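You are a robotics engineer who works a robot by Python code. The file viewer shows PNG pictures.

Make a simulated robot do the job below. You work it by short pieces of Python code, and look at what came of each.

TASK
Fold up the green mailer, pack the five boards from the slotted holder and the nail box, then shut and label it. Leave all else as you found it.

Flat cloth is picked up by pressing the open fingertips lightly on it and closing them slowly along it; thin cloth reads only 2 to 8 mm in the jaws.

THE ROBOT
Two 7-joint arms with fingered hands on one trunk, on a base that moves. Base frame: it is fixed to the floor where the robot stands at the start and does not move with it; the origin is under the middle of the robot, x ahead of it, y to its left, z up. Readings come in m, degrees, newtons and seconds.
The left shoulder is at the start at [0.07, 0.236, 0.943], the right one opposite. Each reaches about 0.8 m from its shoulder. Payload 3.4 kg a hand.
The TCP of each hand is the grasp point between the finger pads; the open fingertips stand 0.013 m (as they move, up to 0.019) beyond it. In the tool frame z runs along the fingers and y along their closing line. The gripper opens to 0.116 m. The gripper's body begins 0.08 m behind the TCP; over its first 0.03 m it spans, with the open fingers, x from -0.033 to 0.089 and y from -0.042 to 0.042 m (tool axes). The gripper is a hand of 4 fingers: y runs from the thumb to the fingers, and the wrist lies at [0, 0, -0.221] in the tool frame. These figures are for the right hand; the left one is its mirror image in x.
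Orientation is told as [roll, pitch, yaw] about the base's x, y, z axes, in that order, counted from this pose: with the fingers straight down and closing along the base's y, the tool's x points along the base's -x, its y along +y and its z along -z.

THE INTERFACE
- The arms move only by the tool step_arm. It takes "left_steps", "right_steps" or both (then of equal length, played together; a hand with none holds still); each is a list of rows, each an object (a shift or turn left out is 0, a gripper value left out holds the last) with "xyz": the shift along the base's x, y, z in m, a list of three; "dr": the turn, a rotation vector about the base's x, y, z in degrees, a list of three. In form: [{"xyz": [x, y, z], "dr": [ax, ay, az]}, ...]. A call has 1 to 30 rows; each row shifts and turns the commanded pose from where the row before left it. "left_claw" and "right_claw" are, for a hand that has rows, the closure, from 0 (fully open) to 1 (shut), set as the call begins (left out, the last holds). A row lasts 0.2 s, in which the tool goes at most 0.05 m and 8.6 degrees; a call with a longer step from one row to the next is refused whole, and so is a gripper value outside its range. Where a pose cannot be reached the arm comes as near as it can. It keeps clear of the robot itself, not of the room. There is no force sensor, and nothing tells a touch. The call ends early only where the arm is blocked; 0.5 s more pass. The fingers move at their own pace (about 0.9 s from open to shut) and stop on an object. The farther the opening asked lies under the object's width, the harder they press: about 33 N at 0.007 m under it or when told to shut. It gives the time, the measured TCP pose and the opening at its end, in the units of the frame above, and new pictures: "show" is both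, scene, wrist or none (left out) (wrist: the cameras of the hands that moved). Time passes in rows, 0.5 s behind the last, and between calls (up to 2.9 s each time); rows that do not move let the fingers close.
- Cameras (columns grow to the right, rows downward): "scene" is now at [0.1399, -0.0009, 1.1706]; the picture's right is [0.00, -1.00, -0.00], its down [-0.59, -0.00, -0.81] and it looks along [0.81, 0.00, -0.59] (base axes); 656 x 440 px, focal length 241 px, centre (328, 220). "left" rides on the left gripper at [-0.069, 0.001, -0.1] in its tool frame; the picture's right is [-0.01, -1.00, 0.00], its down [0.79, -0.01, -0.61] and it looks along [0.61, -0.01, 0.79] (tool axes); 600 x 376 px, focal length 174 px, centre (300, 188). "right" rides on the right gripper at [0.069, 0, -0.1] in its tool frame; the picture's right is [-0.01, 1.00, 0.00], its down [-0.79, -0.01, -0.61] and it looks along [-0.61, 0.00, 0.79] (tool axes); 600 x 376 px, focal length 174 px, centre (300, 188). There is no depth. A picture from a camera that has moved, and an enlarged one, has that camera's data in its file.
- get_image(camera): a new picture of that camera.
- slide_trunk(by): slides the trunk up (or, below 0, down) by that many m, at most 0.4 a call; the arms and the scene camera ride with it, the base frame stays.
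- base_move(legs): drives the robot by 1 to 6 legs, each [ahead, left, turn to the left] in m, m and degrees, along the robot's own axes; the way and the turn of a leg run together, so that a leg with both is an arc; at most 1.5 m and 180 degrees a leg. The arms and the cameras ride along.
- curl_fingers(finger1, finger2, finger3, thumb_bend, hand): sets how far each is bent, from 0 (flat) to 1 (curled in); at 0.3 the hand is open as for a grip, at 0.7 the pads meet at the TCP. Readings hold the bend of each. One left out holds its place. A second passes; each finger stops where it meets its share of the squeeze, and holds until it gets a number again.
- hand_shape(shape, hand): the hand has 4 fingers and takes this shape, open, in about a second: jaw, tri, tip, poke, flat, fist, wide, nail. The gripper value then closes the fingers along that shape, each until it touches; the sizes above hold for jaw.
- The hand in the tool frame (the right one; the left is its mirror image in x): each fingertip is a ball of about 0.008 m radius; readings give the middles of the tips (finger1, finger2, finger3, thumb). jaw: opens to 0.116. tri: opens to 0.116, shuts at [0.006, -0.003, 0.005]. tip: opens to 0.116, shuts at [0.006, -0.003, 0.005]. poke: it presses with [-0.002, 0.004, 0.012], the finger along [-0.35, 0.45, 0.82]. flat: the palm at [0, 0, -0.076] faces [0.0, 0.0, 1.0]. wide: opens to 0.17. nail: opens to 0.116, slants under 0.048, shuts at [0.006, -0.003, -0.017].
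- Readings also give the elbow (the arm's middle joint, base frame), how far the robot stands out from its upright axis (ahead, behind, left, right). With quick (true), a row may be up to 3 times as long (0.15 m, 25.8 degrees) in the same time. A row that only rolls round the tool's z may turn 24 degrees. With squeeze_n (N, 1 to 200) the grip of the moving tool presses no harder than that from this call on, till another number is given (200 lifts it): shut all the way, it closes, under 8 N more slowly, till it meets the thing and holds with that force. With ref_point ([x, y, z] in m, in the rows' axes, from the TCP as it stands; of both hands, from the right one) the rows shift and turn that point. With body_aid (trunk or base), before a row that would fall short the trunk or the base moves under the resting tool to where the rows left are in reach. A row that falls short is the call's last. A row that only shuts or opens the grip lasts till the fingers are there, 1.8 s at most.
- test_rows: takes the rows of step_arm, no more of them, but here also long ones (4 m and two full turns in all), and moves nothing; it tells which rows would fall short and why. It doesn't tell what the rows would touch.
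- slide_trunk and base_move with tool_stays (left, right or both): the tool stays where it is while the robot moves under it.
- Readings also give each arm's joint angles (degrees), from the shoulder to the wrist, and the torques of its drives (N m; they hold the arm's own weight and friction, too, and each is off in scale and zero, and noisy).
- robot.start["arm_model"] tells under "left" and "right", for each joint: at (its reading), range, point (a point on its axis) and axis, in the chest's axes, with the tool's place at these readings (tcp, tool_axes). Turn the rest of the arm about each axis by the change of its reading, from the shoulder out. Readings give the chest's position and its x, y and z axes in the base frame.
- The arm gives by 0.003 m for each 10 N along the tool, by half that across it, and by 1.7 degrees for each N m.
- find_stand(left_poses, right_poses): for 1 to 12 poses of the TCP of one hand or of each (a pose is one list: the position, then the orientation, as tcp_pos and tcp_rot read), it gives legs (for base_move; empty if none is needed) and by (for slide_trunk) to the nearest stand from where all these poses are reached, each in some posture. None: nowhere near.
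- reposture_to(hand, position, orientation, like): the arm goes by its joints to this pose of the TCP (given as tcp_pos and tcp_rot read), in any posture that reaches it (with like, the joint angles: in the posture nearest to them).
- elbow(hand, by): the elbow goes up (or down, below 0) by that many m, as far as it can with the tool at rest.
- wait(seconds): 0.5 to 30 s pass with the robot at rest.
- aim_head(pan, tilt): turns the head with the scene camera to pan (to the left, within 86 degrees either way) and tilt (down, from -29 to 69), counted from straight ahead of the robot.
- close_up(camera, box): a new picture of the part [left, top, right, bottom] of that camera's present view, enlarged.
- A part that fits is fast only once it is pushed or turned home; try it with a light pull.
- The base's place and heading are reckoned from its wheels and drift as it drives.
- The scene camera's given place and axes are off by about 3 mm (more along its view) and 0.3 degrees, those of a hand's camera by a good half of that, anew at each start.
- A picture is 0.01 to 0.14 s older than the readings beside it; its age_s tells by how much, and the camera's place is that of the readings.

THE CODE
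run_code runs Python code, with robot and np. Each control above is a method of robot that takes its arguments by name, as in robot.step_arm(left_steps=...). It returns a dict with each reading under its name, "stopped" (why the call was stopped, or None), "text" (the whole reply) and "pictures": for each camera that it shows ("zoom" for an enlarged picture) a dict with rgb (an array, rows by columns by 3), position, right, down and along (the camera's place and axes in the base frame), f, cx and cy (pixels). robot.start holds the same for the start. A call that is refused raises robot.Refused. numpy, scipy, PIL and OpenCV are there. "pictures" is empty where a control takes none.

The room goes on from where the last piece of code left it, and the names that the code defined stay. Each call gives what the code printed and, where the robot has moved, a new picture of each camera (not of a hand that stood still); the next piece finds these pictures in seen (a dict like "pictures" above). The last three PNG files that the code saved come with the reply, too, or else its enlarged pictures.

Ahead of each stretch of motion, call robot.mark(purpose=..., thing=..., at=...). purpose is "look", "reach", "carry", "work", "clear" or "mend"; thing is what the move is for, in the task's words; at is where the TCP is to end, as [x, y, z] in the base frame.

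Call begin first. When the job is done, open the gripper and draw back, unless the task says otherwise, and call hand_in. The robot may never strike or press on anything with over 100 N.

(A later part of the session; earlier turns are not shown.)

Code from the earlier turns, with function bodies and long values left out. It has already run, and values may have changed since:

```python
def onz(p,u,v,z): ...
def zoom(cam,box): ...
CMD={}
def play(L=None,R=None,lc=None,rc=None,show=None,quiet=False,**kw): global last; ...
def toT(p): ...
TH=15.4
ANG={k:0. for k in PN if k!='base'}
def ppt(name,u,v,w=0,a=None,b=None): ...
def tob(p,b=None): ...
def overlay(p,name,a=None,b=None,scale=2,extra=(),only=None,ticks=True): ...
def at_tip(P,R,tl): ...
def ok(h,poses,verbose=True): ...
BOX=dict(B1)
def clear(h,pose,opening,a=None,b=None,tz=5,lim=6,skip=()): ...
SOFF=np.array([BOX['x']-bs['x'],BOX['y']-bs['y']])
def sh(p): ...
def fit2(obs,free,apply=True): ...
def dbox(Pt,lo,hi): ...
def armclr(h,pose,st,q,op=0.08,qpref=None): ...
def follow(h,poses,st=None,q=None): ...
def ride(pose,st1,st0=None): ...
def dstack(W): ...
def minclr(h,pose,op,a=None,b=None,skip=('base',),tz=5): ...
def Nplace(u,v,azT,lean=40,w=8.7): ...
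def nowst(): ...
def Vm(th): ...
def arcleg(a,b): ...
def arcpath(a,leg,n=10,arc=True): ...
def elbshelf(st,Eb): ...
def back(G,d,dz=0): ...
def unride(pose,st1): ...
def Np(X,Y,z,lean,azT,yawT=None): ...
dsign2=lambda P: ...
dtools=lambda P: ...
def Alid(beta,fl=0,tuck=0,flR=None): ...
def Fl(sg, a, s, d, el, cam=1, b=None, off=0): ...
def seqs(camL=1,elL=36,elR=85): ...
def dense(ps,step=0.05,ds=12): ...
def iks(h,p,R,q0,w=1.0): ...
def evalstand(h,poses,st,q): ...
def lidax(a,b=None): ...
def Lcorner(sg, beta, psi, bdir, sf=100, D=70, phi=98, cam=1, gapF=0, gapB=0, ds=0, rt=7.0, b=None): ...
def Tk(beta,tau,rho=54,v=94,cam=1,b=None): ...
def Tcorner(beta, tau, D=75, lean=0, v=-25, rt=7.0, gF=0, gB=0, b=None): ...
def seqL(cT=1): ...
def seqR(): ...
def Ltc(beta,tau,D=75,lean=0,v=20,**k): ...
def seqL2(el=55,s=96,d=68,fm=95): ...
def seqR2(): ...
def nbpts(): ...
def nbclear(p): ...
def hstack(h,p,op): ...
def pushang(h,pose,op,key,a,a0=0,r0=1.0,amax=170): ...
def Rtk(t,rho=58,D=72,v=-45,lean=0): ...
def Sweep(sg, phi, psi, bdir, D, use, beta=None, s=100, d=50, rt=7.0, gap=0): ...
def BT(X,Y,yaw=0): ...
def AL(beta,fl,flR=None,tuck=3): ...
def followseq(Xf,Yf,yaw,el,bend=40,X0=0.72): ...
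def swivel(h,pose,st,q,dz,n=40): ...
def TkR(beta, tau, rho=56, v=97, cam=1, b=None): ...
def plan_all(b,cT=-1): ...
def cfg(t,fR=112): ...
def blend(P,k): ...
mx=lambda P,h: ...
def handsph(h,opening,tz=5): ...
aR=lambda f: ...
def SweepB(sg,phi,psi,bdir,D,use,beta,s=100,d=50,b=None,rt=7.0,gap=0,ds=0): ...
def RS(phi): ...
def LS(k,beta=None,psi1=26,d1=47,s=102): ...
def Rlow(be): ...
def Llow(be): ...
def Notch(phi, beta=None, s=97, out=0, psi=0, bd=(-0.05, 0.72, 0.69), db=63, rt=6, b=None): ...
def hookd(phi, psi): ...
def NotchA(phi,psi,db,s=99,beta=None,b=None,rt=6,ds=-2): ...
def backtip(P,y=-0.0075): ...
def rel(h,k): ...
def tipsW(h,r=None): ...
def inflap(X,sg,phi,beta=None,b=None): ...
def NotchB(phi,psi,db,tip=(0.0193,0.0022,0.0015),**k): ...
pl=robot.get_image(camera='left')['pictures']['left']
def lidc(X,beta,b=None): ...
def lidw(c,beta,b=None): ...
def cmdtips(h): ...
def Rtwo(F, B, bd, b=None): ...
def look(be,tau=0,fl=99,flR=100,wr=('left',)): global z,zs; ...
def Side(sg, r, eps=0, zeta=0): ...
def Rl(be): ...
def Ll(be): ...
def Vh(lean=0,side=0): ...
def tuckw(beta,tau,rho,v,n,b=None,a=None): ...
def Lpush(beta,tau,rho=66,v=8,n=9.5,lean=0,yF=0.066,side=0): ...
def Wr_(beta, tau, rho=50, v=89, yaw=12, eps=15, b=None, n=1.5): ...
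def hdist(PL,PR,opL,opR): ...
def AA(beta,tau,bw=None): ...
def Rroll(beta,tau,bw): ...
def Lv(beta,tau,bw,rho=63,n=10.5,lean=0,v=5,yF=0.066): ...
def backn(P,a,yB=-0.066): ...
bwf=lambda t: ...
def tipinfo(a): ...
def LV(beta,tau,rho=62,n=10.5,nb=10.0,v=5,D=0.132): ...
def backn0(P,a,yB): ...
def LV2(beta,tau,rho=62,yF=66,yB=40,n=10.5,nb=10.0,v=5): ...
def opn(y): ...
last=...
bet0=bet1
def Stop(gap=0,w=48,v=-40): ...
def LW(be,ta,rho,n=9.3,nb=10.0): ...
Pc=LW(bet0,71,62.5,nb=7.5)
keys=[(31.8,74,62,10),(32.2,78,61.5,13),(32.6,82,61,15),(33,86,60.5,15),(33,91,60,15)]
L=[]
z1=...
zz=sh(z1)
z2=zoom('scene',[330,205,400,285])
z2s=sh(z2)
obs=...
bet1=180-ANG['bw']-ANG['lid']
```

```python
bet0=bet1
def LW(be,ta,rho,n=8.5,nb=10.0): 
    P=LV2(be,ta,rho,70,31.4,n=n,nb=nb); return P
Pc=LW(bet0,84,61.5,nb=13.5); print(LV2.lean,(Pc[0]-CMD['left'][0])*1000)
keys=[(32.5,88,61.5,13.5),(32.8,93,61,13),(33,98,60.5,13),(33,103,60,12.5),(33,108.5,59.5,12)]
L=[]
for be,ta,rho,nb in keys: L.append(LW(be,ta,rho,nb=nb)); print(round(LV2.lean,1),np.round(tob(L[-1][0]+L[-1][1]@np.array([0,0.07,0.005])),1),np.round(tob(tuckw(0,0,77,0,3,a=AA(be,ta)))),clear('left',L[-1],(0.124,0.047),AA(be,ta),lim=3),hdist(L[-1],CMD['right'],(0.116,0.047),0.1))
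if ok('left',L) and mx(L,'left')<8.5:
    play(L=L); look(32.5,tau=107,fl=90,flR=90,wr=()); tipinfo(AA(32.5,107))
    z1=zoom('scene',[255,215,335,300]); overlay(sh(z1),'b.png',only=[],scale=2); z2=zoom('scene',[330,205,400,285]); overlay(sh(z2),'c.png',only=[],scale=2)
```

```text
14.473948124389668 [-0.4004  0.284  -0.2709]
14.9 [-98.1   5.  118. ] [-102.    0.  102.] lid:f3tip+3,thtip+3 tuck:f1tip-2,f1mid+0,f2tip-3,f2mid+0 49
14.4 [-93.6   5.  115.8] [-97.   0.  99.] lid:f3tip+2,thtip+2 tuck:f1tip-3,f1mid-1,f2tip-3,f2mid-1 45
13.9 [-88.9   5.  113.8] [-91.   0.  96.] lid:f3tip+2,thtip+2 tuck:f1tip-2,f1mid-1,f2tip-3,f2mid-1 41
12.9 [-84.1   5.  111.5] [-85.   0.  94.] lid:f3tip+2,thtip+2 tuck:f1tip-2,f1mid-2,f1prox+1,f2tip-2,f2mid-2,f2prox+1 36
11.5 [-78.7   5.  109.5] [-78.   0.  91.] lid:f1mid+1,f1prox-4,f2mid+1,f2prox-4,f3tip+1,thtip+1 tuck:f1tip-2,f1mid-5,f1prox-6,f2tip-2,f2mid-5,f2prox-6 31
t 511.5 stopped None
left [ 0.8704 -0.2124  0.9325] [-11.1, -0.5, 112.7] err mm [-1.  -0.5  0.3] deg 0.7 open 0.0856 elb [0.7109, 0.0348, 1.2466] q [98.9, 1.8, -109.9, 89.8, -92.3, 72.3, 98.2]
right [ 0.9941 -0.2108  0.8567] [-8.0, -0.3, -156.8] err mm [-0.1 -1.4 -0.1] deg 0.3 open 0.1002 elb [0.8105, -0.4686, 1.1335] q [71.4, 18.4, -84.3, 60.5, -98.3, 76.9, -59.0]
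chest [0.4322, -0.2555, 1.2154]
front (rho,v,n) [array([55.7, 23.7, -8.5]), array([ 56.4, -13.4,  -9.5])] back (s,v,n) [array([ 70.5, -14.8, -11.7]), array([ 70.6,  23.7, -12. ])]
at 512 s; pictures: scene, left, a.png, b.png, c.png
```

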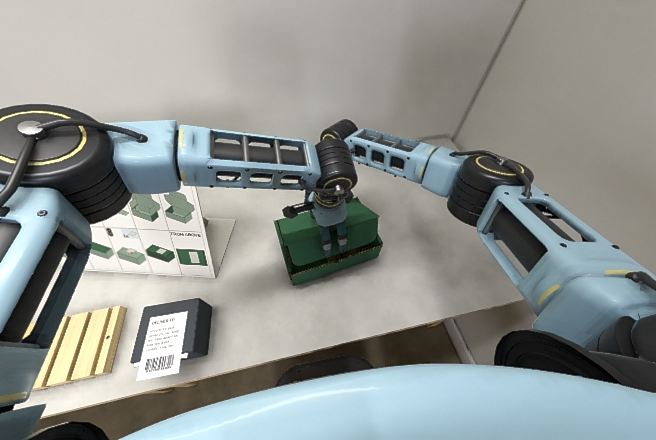

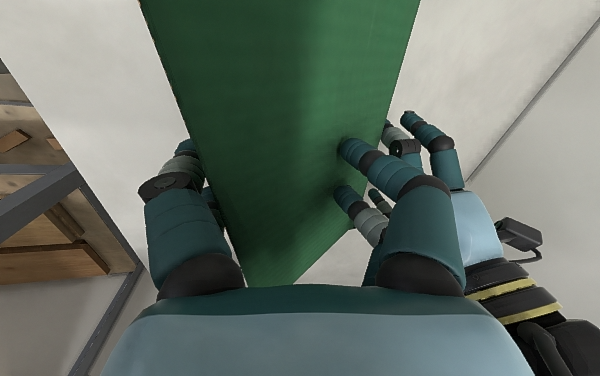

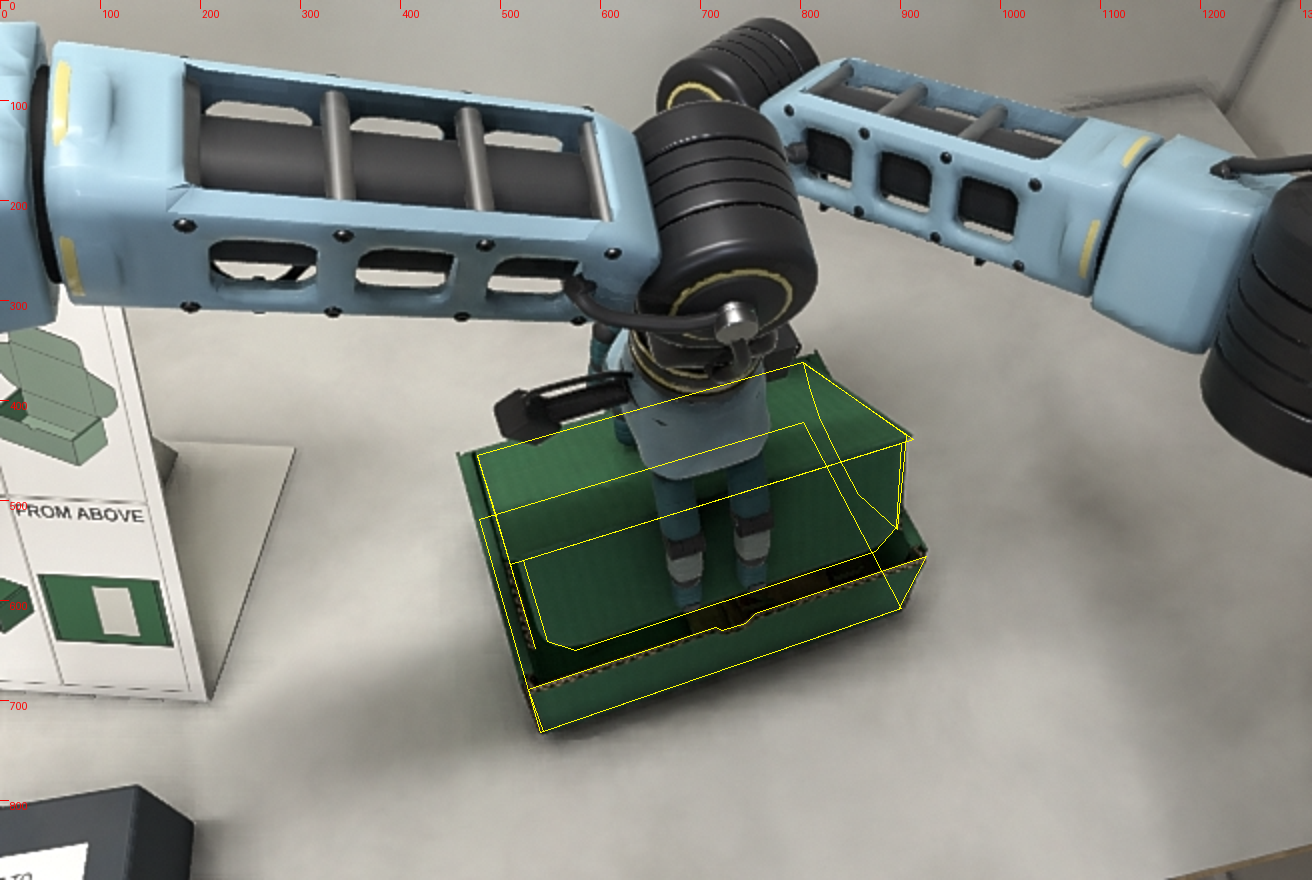

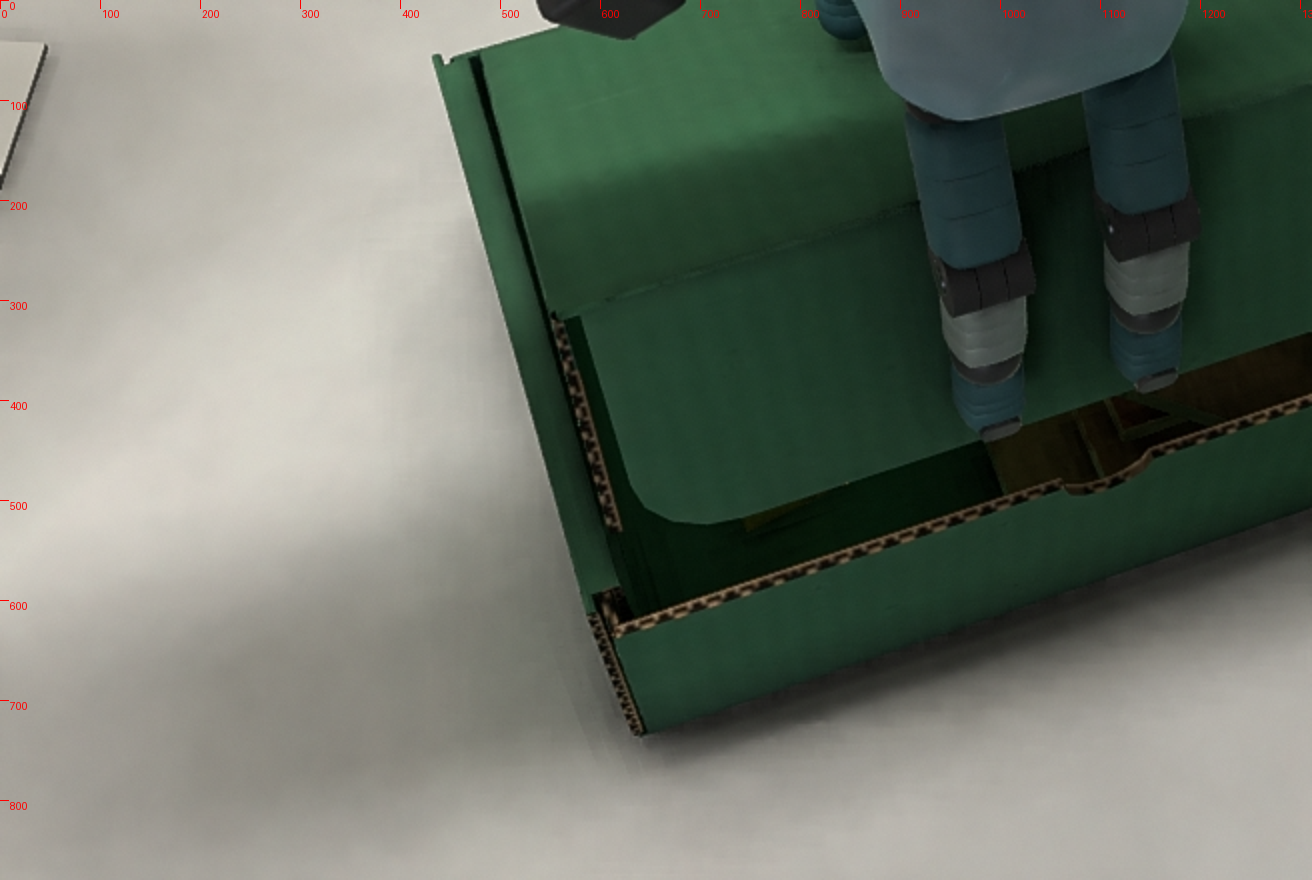

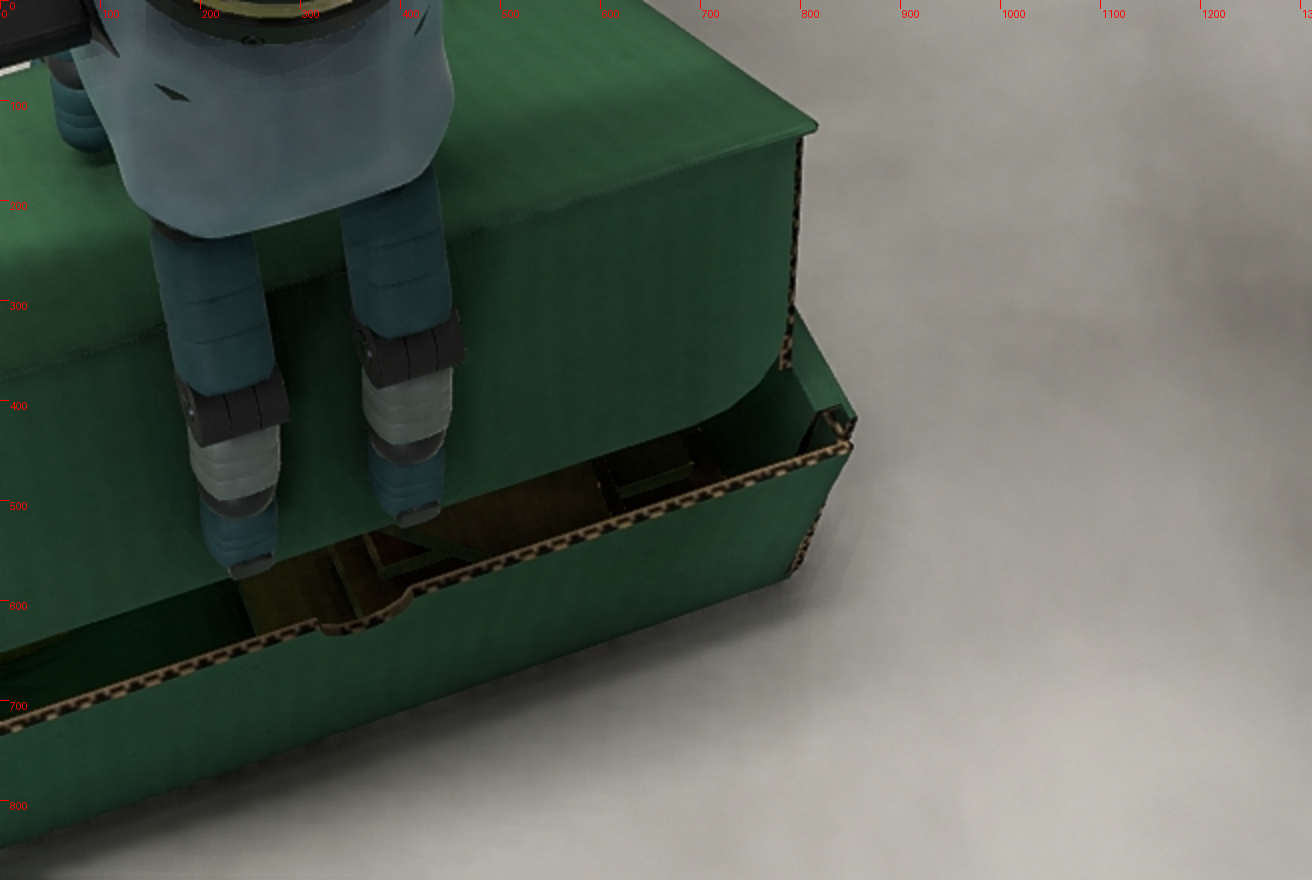

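```python
keys=[(31,108,59,10),(29,107.5,58,9.5),(27,107,56.5,9.5),(25,106,53.5,9.5),(23,104.5,49,9.5)]
L=[]
for be,ta,rho,nb in keys: L.append(LW(be,ta,rho,nb=nb)); print(round(LV2.lean,1),np.round(tob(L[-1][0]+L[-1][1]@np.array([0,0.07,0.005])),1),backn(L[-1],AA(be,ta),-0.0314),np.round(tob(tuckw(0,0,77,0,3,a=AA(be,ta)))),clear('left',L[-1],(0.124,0.047),AA(be,ta),lim=4),hdist(L[-1],CMD['right'],(0.116,0.047),0.1))
if ok('left',L) and mx(L,'left')<8.5:
    robot.mark(purpose='work',thing='tuck into the front wall of the mailer',at=list(map(float,L[-1][0])))
    play(L=L); look(23.5,tau=104,fl=90,flR=90,wr=()); tipinfo(AA(23.5,104))
    z1=zoom('scene',[255,215,335,300]); overlay(sh(z1),'b.png',only=[],scale=2); z2=zoom('scene',[330,205,400,285]); overlay(sh(z2),'c.png',only=[],scale=2)
```

```text
11.7 [-80.    5.  104.9] [ 68.3   5.  -10. ] [-79.   0.  86.] lid:f1mid+0,f1prox-5,f2mid+0,f2prox-5,f3tip-1,thtip-1 tuck:f1tip-3,f1mid-6,f1prox-8,f2tip-3,f2mid-6,f2prox-8 32
12.6 [-81.    5.  100.7] [67.9  5.  -9.5] [-79.   0.  81.] lid:f1mid-1,f1prox-5,f2mid-1,f2prox-5,f3tip-1,thtip-1 tuck:f1tip-2,f1mid-7,f1prox-7,f2tip-2,f2mid-7,f2prox-7 33
13.6 [-81.8   5.   97. ] [67.6  5.  -9.5] [-80.  -0.  76.] lid:f1mid-3,f1prox-5,f2mid-3,f2prox-5,f3tip-1,thtip-1 tuck:f1tip-3,f1mid-7,f1prox-8,f2tip-3,f2mid-7,f2prox-8 34
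13.6 [-82.7   5.   94.8] [67.2  5.  -9.5] [-81.   0.  71.] lid:f1mid-5,f1prox-5,f2mid-5,f2prox-5,f3tip-1,thtip-1 tuck:f1tip-2,f1mid-8,f1prox-8,f2tip-2,f2mid-8,f2prox-8 34
12.6 [-83.8   5.   94.3] [66.5  5.  -9.5] [-82.  -0.  66.] lid:f1mid-6,f1prox-6,f2mid-6,f2prox-6,f3tip-1,thtip-1 tuck:f1tip-2,f1mid-8,f1prox-8,f2tip-3,f2mid-8,f2prox-8 34
t 513.1 stopped None
left [ 0.8651 -0.2139  0.9206] [-12.7, -0.4, 112.6] err mm [-1.3  0.1  2.4] deg 0.5 open 0.0861 elb [0.7138, 0.0286, 1.2431] q [98.3, 1.0, -111.5, 91.2, -95.1, 71.1, 101.4]
right [ 0.994  -0.2108  0.8569] [-8.1, -0.2, -156.8] err mm [-0.2 -1.4  0.1] deg 0.2 open 0.1003 elb [0.8105, -0.4686, 1.1335] q [71.4, 18.4, -84.3, 60.5, -98.3, 76.9, -59.0]
chest [0.4319, -0.2556, 1.2154]
front (rho,v,n) [array([46.1, 24.5, -9.3]), array([ 47.7, -13.2,  -9.2])] back (s,v,n) [array([ 67.7, -14. , -11.3]), array([ 68.7,  24.9, -11.3])]
at 513 s; pictures: scene, left, a.png, b.png, c.png
```

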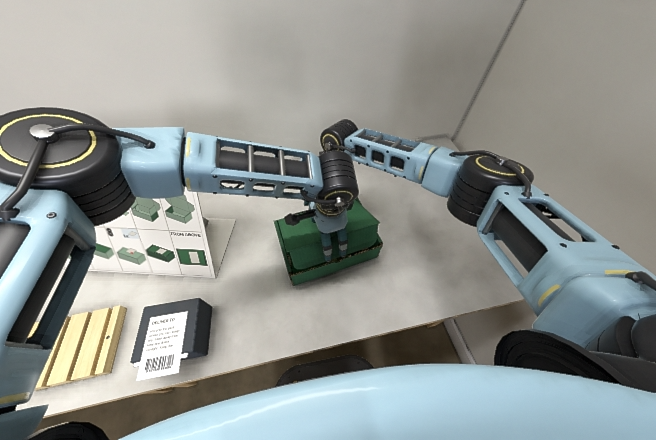

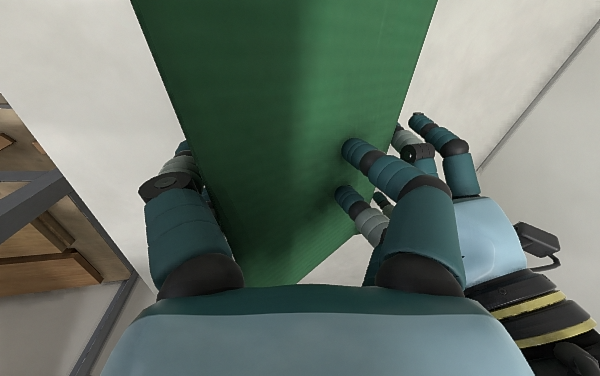

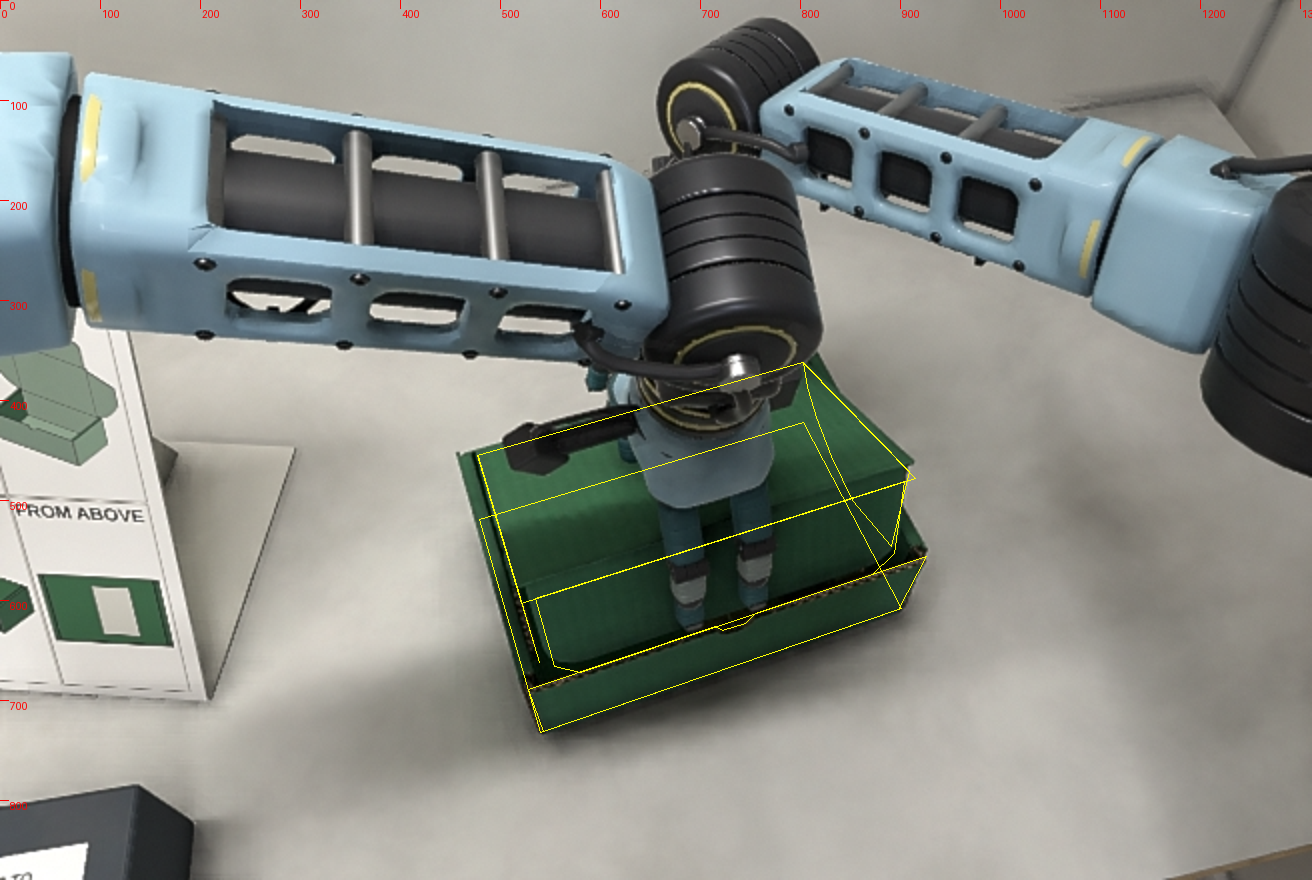

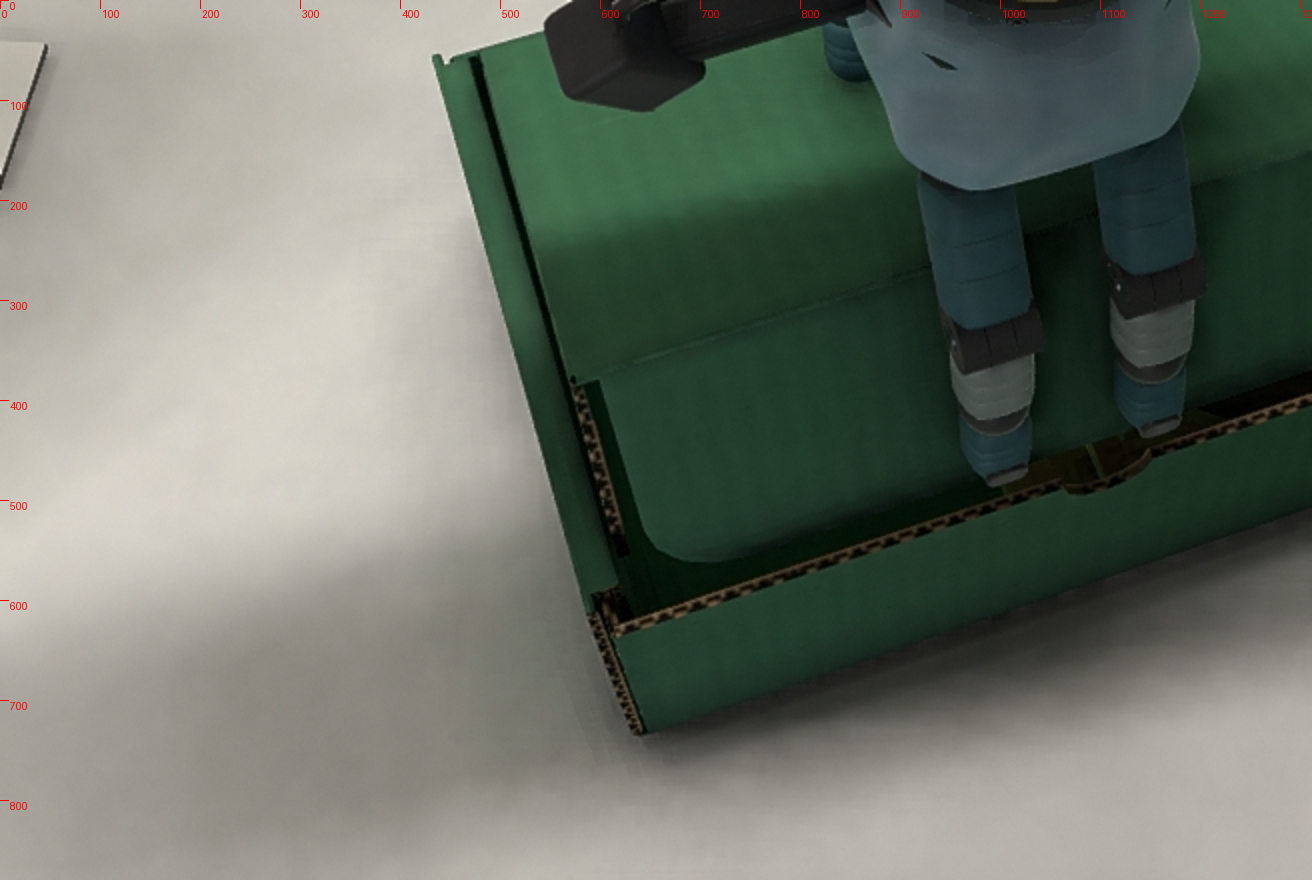

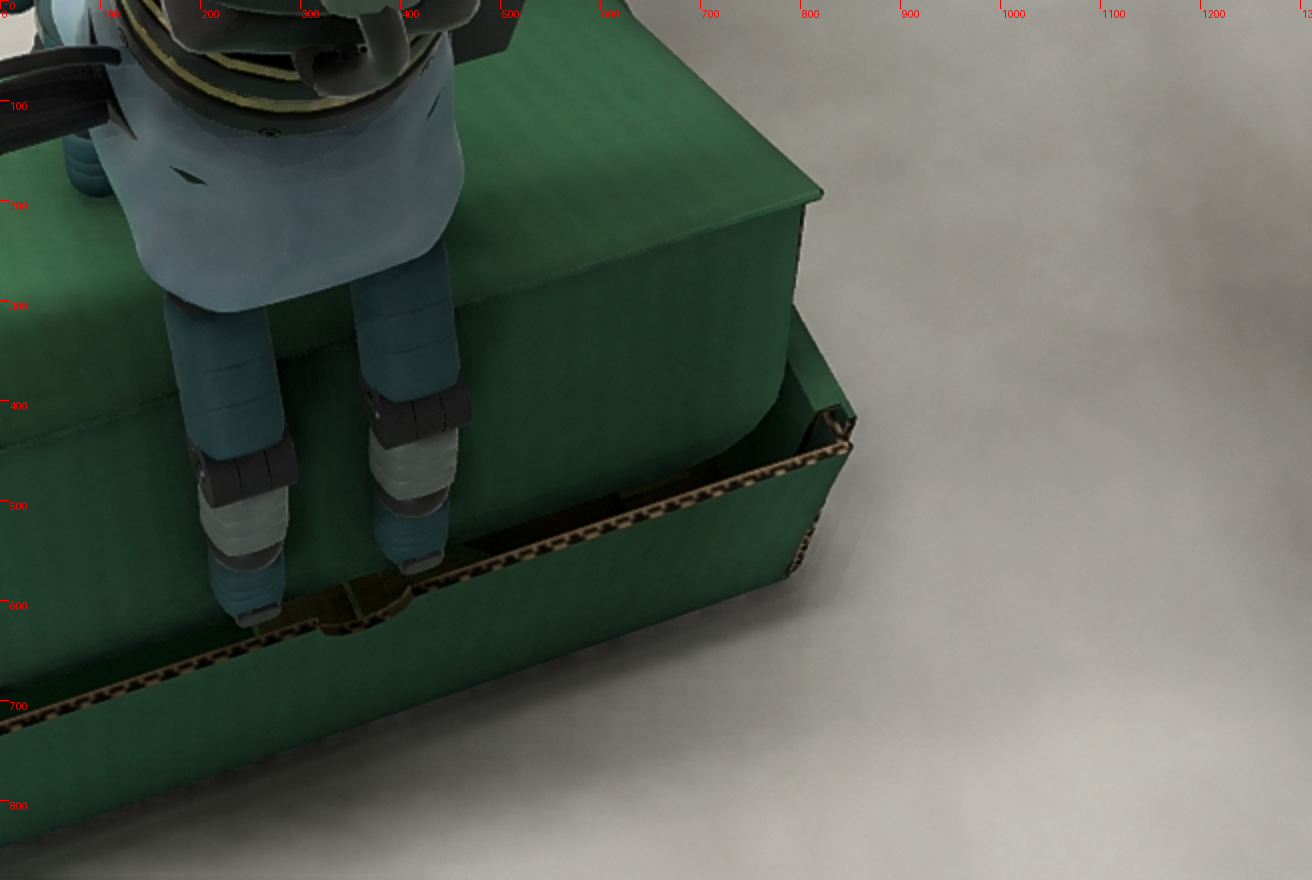

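```python
zl_=zoom('scene',[120,290,230,390]); overlay(zl_,'a.png',only=[],scale=2)
zsg=zoom('scene',[100,215,235,285]); overlay(zsg,'b.png',only=[],scale=2)
print(SOFF)
```

```text
[-0.0022  0.0056]
at 513 s; pictures: a.png, b.png
```

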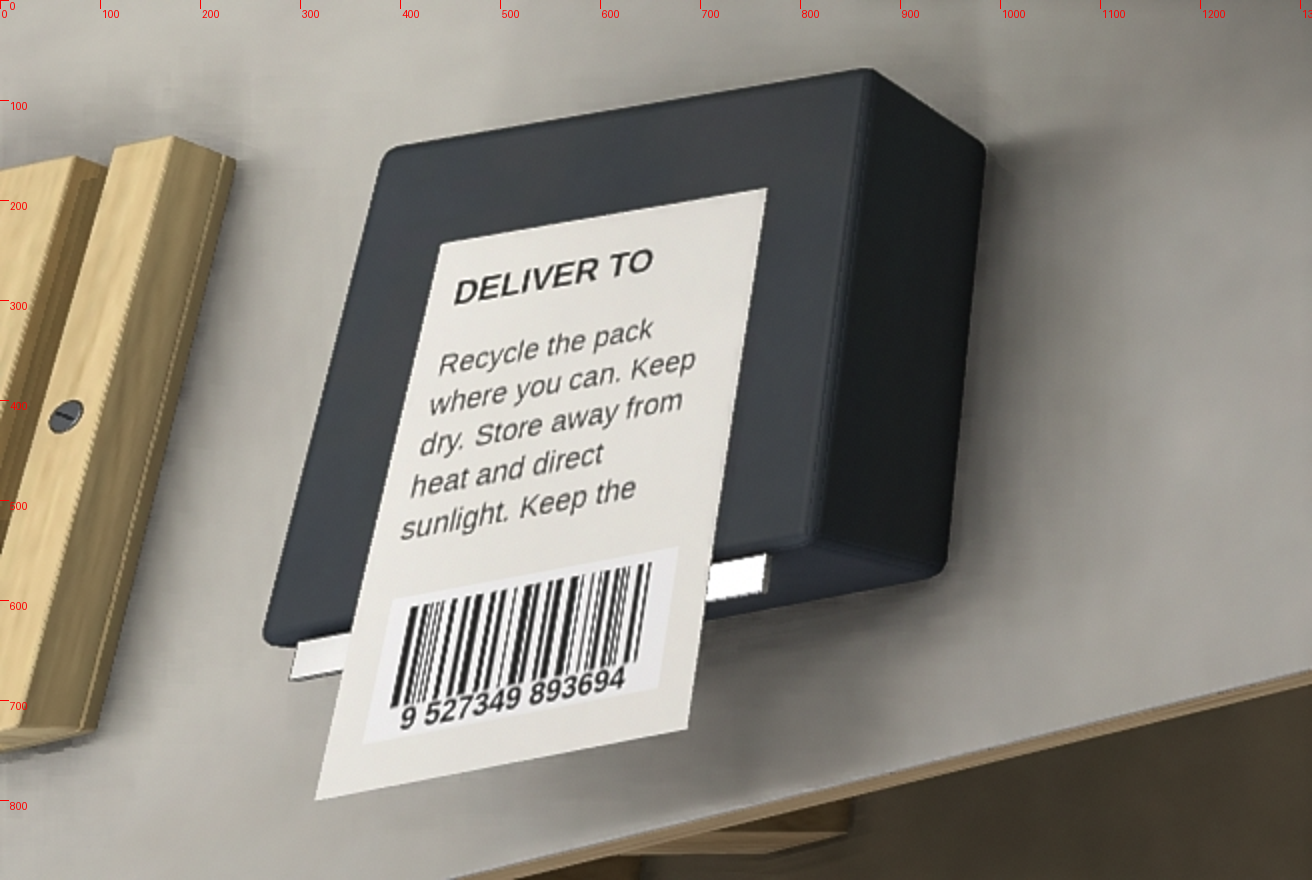

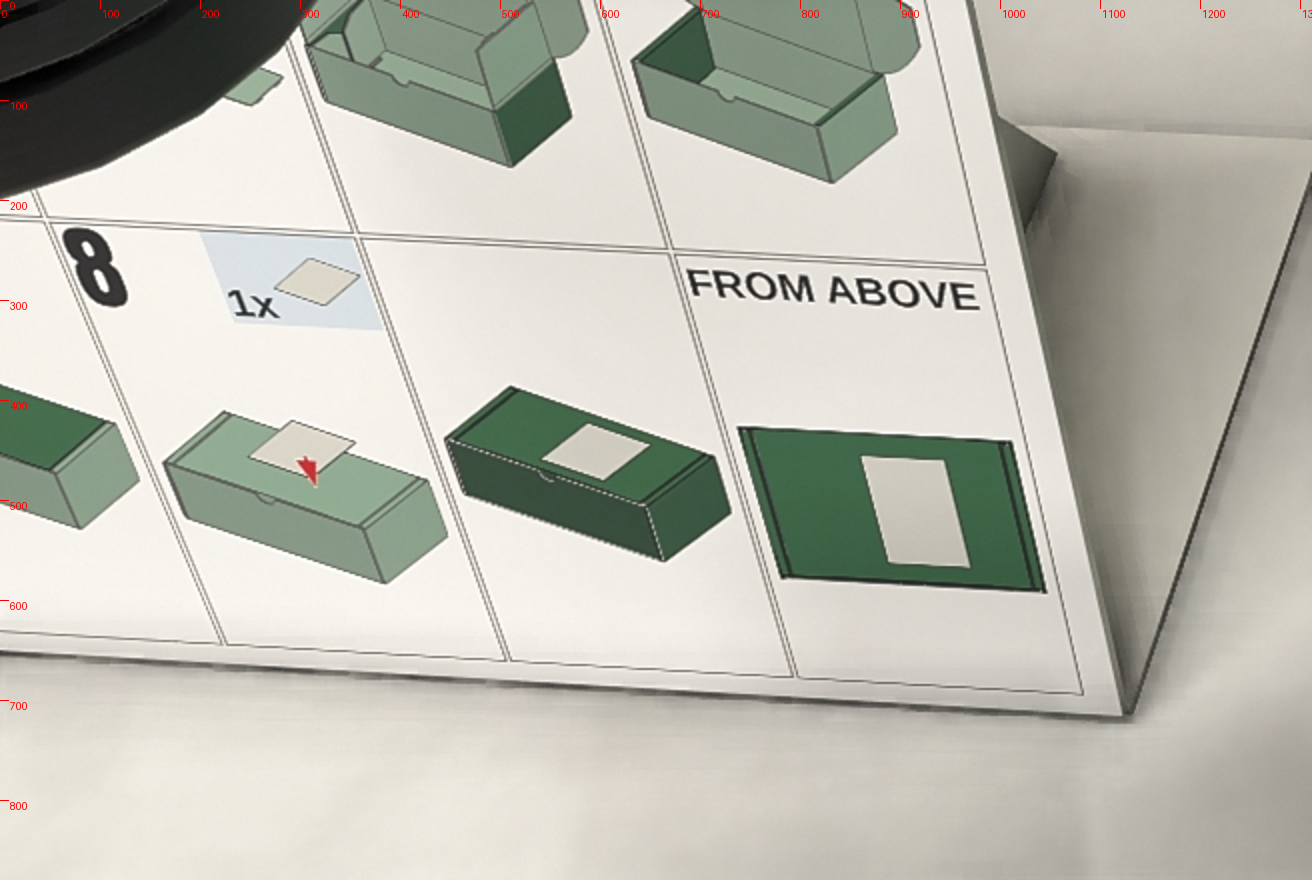

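```python
zz=sh(zl_)
B1=onz(zz,985/2,150/2,0.8005); B2=onz(zz,945/2,572/2,0.8005); print('bottom right corners',toT(B1),toT(B2))
for zt in (0.87,0.875,0.88,0.885):
    print(zt,[np.round(toT(onz(zz,u/2,v/2,zt))[:2],4) for u,v in [(872,69),(815,542),(262,640),(388,148)]])
for zt in (0.876,0.881):
    LC=np.array([onz(zz,u/2,v/2,zt) for u,v in [(688,729),(767,188),(440,244),(315,800)]]); print(zt,np.round([toT(x)[:2] for x in LC],4).tolist(),np.round(np.linalg.norm(LC-np.roll(LC,1,0),axis=1),4))
print('bar',[np.round(toT(onz(zz,u/2,v/2,0.879))[:2],4) for u,v in [(767,553),(764,592),(289,680),(297,642)]])
print('holder',[np.round(toT(onz(zz,u/2,v/2,zt))[:3],4) for u,v,zt in [(237,158,0.8005),(97,728,0.8005),(173,137,0.825),(20,728,0.825)]])
print('table edge',[np.round(toT(onz(zz,u/2,v/2,0.8005))[:2],4) for u,v in [(1310,671),(450,878)]])
```

```text
bottom right corners [ 0.6903 -0.1259  0.8005] [ 0.5843 -0.1215  0.8005]
0.87 [array([ 0.6924, -0.1244]), array([ 0.5837, -0.1205]), array([ 0.5901, -0.0024]), array([ 0.6979, -0.0074])]
0.875 [array([ 0.6903, -0.1266]), array([ 0.5827, -0.1228]), array([ 0.5889, -0.0058]), array([ 0.6958, -0.0107])]
0.88 [array([ 0.6883, -0.1289]), array([ 0.5816, -0.1251]), array([ 0.5878, -0.0091]), array([ 0.6937, -0.0141])]
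0.885 [array([ 0.6862, -0.1311]), array([ 0.5806, -0.1274]), array([ 0.5867, -0.0125]), array([ 0.6916, -0.0174])]
0.876 [[0.5512, -0.1], [0.6652, -0.1043], [0.6685, -0.0284], [0.5548, -0.0245]] [0.0756 0.1141 0.0759 0.1138]
0.881 [[0.5504, -0.1025], [0.6633, -0.1068], [0.6666, -0.0316], [0.554, -0.0277]] [0.0749 0.113  0.0752 0.1127]
bar [array([ 0.5819, -0.1144]), array([ 0.5741, -0.1146]), array([ 0.5787, -0.016 ]), array([ 0.586, -0.016])]
holder [array([0.7334, 0.08  , 0.8005]), array([0.5942, 0.0797, 0.8005]), array([0.7326, 0.0804, 0.825 ]), array([0.5931, 0.0794, 0.825 ])]
table edge [array([ 0.5424, -0.2115]), array([ 0.5435, -0.0108])]
at 513 s; pictures: none, as the robot has not moved
```

```python
def LB(be,lean,s=68,nb=9.5,v=5): 
    R_,h0=lidax(AA(be,90)); return at_tip(h0+R_@np.array([s,v,-nb])/1000,Vh(lean),(0,-0.0314,0.005))
print((LB(23,12.6,66.5)[0]-CMD['left'][0])*1000)
keys=[(20.5,11,66.5),(18,9,68),(15.5,6.5,69.5),(12.5,4,70),(9,1.5,70),(5.5,-0.5,70),(2,-2,70),(-1.5,-3.5,70),(-4.5,-5,70)]
L=[]
for be,le,s in keys:
    L.append(LB(be,le,s)); ba=max(be+3.2,-1); ta=np.interp(ba,[0,10,20,26],[92,95,100,102])
    print(be,np.round(tob(L[-1][0]+L[-1][1]@np.array([0,0.068,0.005])),1),np.round(tob(L[-1][0]+L[-1][1]@np.array([0,-0.0314,0.005])),1),clear('left',L[-1],(0.12,0.047),AA(ba,ta),lim=4),hdist(L[-1],CMD['right'],(0.116,0.047),0.1))
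print(ok('left',L))
```

```text
[ 0.0339  0.0143 -0.0005]
20.5 [-83.8   5.   94.9] [ 13.8   5.  113.9] lid:f1mid-2,f1prox-2,f2mid-2,f2prox-2,f3tip-5,f3mid+2,thtip-5,thmid+2 tuck:f1tip-5,f1mid-5,f1prox-5,f2tip-5,f2mid-5,f2prox-5 34
18 [-87.2   5.   96.2] [ 11.    5.  111.7] lid:f1mid-1,f1prox+0,f2mid-1,f2prox+0,f3tip-5,f3mid+2,thtip-5,thmid+2 tuck:f1tip-2,f1mid-4,f1prox-1,f2tip-2,f2mid-4,f2prox-1 34
15.5 [-90.5   5.   98.2] [  8.3   5.  109.4] lid:f1mid+0,f2mid+0,f3tip-5,f3mid+2,thtip-5,thmid+2 tuck:f1tip+2,f1mid-3,f2tip+2,f2mid-3 35
12.5 [-92.7   5.   99.2] [  6.4   5.  106.1] lid:f1mid+1,f2mid+1,f3tip-5,f3mid+2,thtip-5,thmid+2 tuck:f1tip+4,f1mid-1,f2tip+4,f2mid-1 35
9 [-94.3   5.   99.4] [  5.1   5.  102. ] lid:f1mid+2,f2mid+2,f3tip-5,f3mid+2,thtip-5,thmid+2 tuck:f1mid+1,f2mid+1 35
5.5 [-95.4   5.   98.7] [ 4.   5.  97.8] lid:f3tip-5,f3mid+1,thtip-5,thmid+1 tuck:f1mid+3,f2mid+3 36
2 [-96.2   5.   97.1] [ 3.1  5.  93.6] lid:f3tip-5,f3mid+1,thtip-5,thmid+1 36
-1.5 [-96.7   5.   95.4] [ 2.5  5.  89.3] lid:f3tip-5,f3mid+1,thtip-5,thmid+1 36
-4.5 [-96.8   5.   94.3] [ 2.2  5.  85.7] lid:f3tip-6,f3mid+0,thtip-6,thmid+0 32
True
at 513 s; pictures: scene
```

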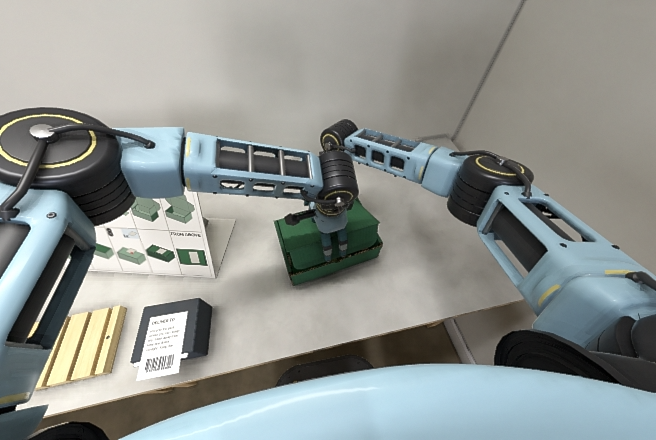

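```python
robot.mark(purpose='work',thing='mailer lid',at=list(map(float,L[7][0])))
play(L=L[:8]); look(1.5,tau=92,fl=90,flR=90,wr=('left',)); tipinfo(AA(1.5,92)); print(last['left_fingertips'])
z1=zoom('scene',[255,215,335,300]); overlay(sh(z1),'c.png',only=[],scale=2)
```

```text
t 515.3 stopped None
left [ 0.8575 -0.2219  0.9095] [2.2, 0.2, 112.5] err mm [ 2.1 -3.2  9.5] deg 1.4 open 0.0819 elb [0.7135, 0.0347, 1.2141] q [91.7, 2.0, -107.1, 80.9, -83.2, 73.4, 86.9]
right [ 0.9917 -0.2108  0.8566] [-8.0, -0.1, -156.8] err mm [-2.5 -1.4 -0.2] deg 0.1 open 0.0999 elb [0.8105, -0.4686, 1.1335] q [71.3, 18.2, -84.4, 60.3, -98.3, 76.8, -59.1]
chest [0.4296, -0.2546, 1.2154]
front (rho,v,n) [array([-18.3,  20.6, -12.9]), array([-17.8, -17.1, -13.2])] back (s,v,n) [array([ 72.6, -17.8, -14.9]), array([ 70.2,  21.8, -14.9])]
[[-0.0189, 0.0654, 0.0043], [0.0188, 0.0654, 0.0049], [0.0188, -0.0288, 0.0062], [-0.0208, -0.0309, 0.006]]
at 515 s; pictures: scene, left, a.png, b.png, c.png
```

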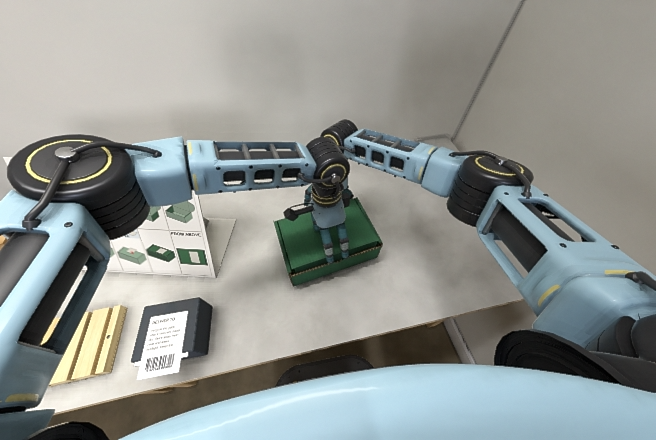

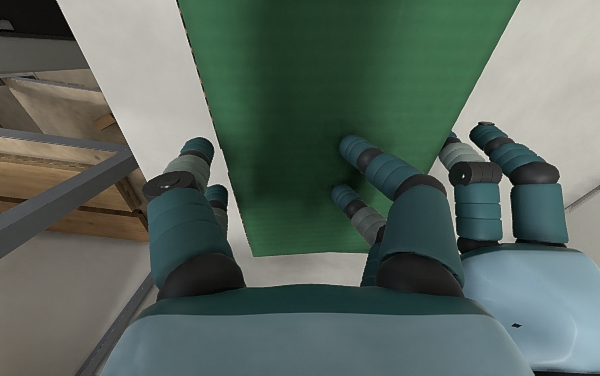

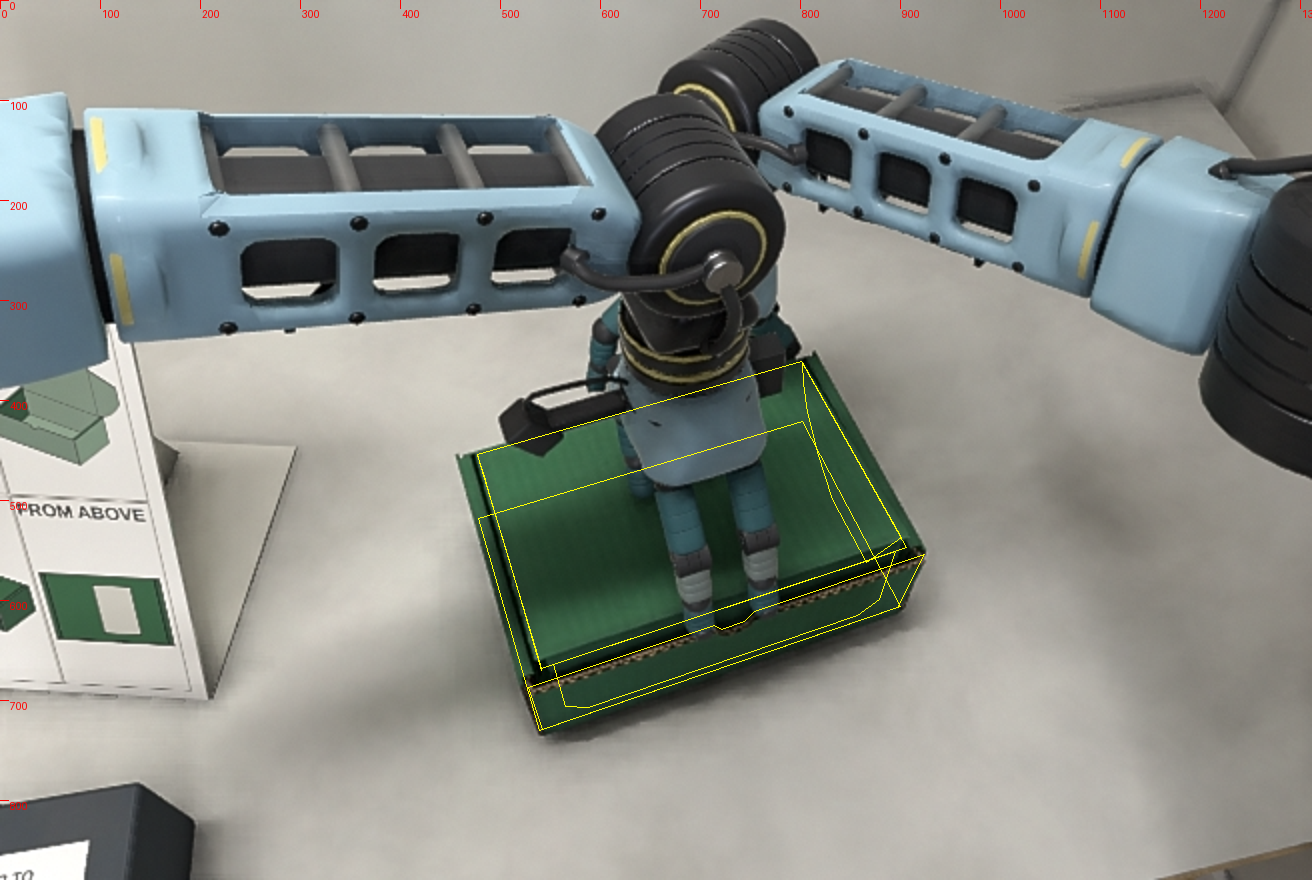

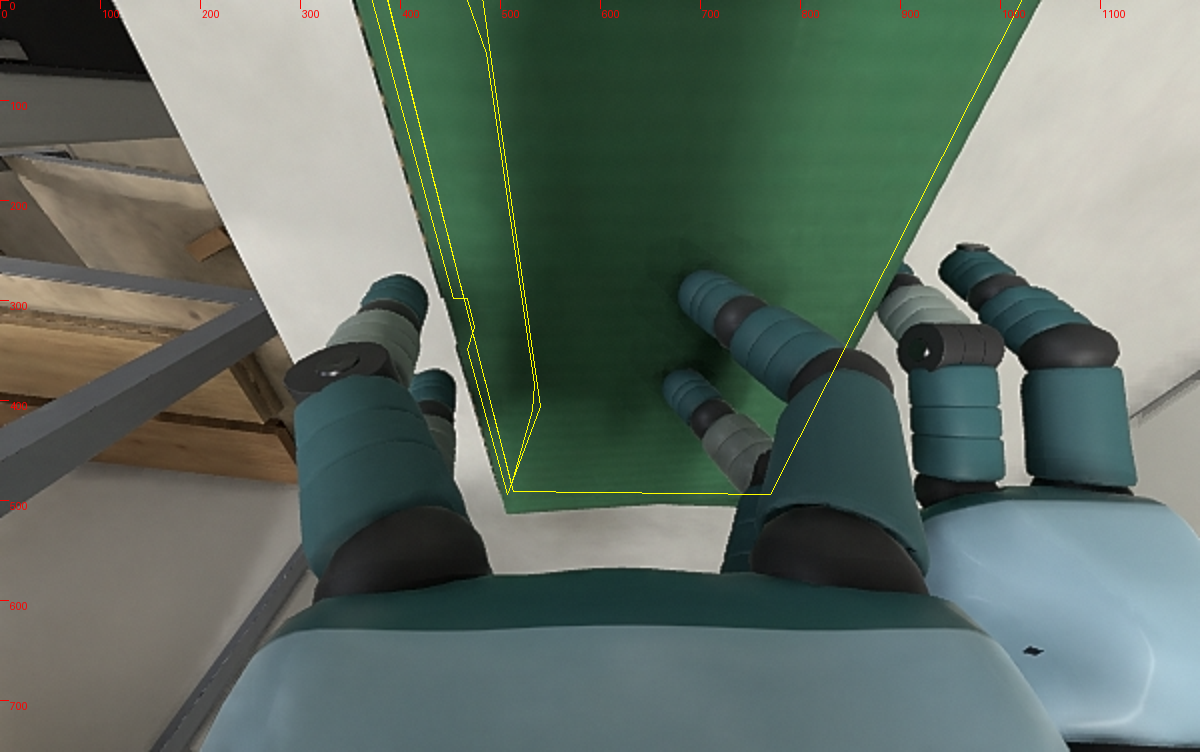

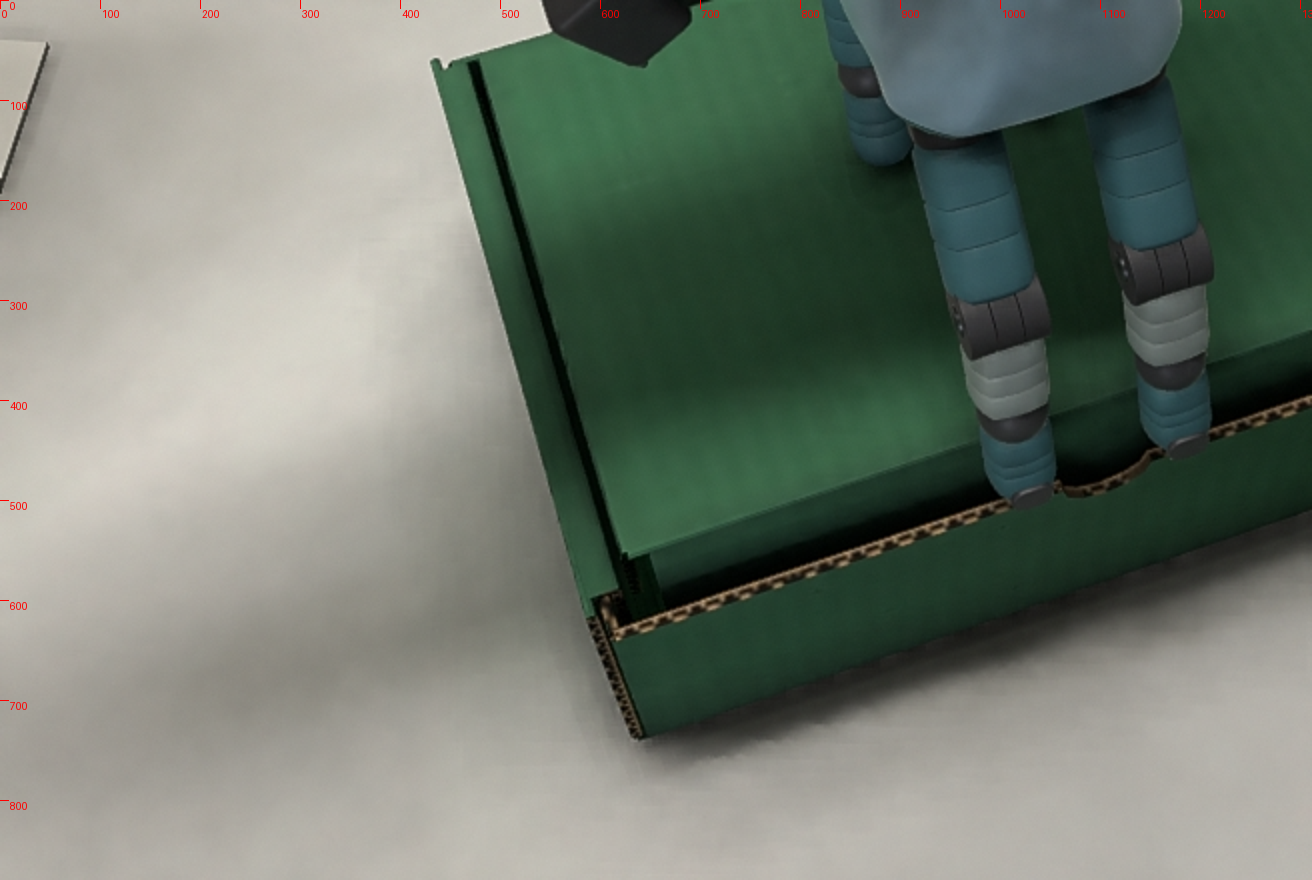

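```python
z2=zoom('scene',[330,205,400,285]); overlay(sh(z2),'a.png',only=[],scale=2)
pr=robot.get_image(camera='right')['pictures']['right']; overlay(pr,'b.png',only=[],scale=2)
z3=zoom('scene',[290,245,350,285]); 
im=np.clip((z3['rgb']/255.)**0.55*255,0,255).astype(np.uint8); z3b=dict(z3); z3b['rgb']=im; overlay(z3b,'c.png',only=[],scale=2)
print(last['left_joint torques'])
```

```text
[3.64, 3.02, -3.4, -0.71, 0.36, 1.3, 0.23]
at 515 s; pictures: a.png, b.png, c.png
```

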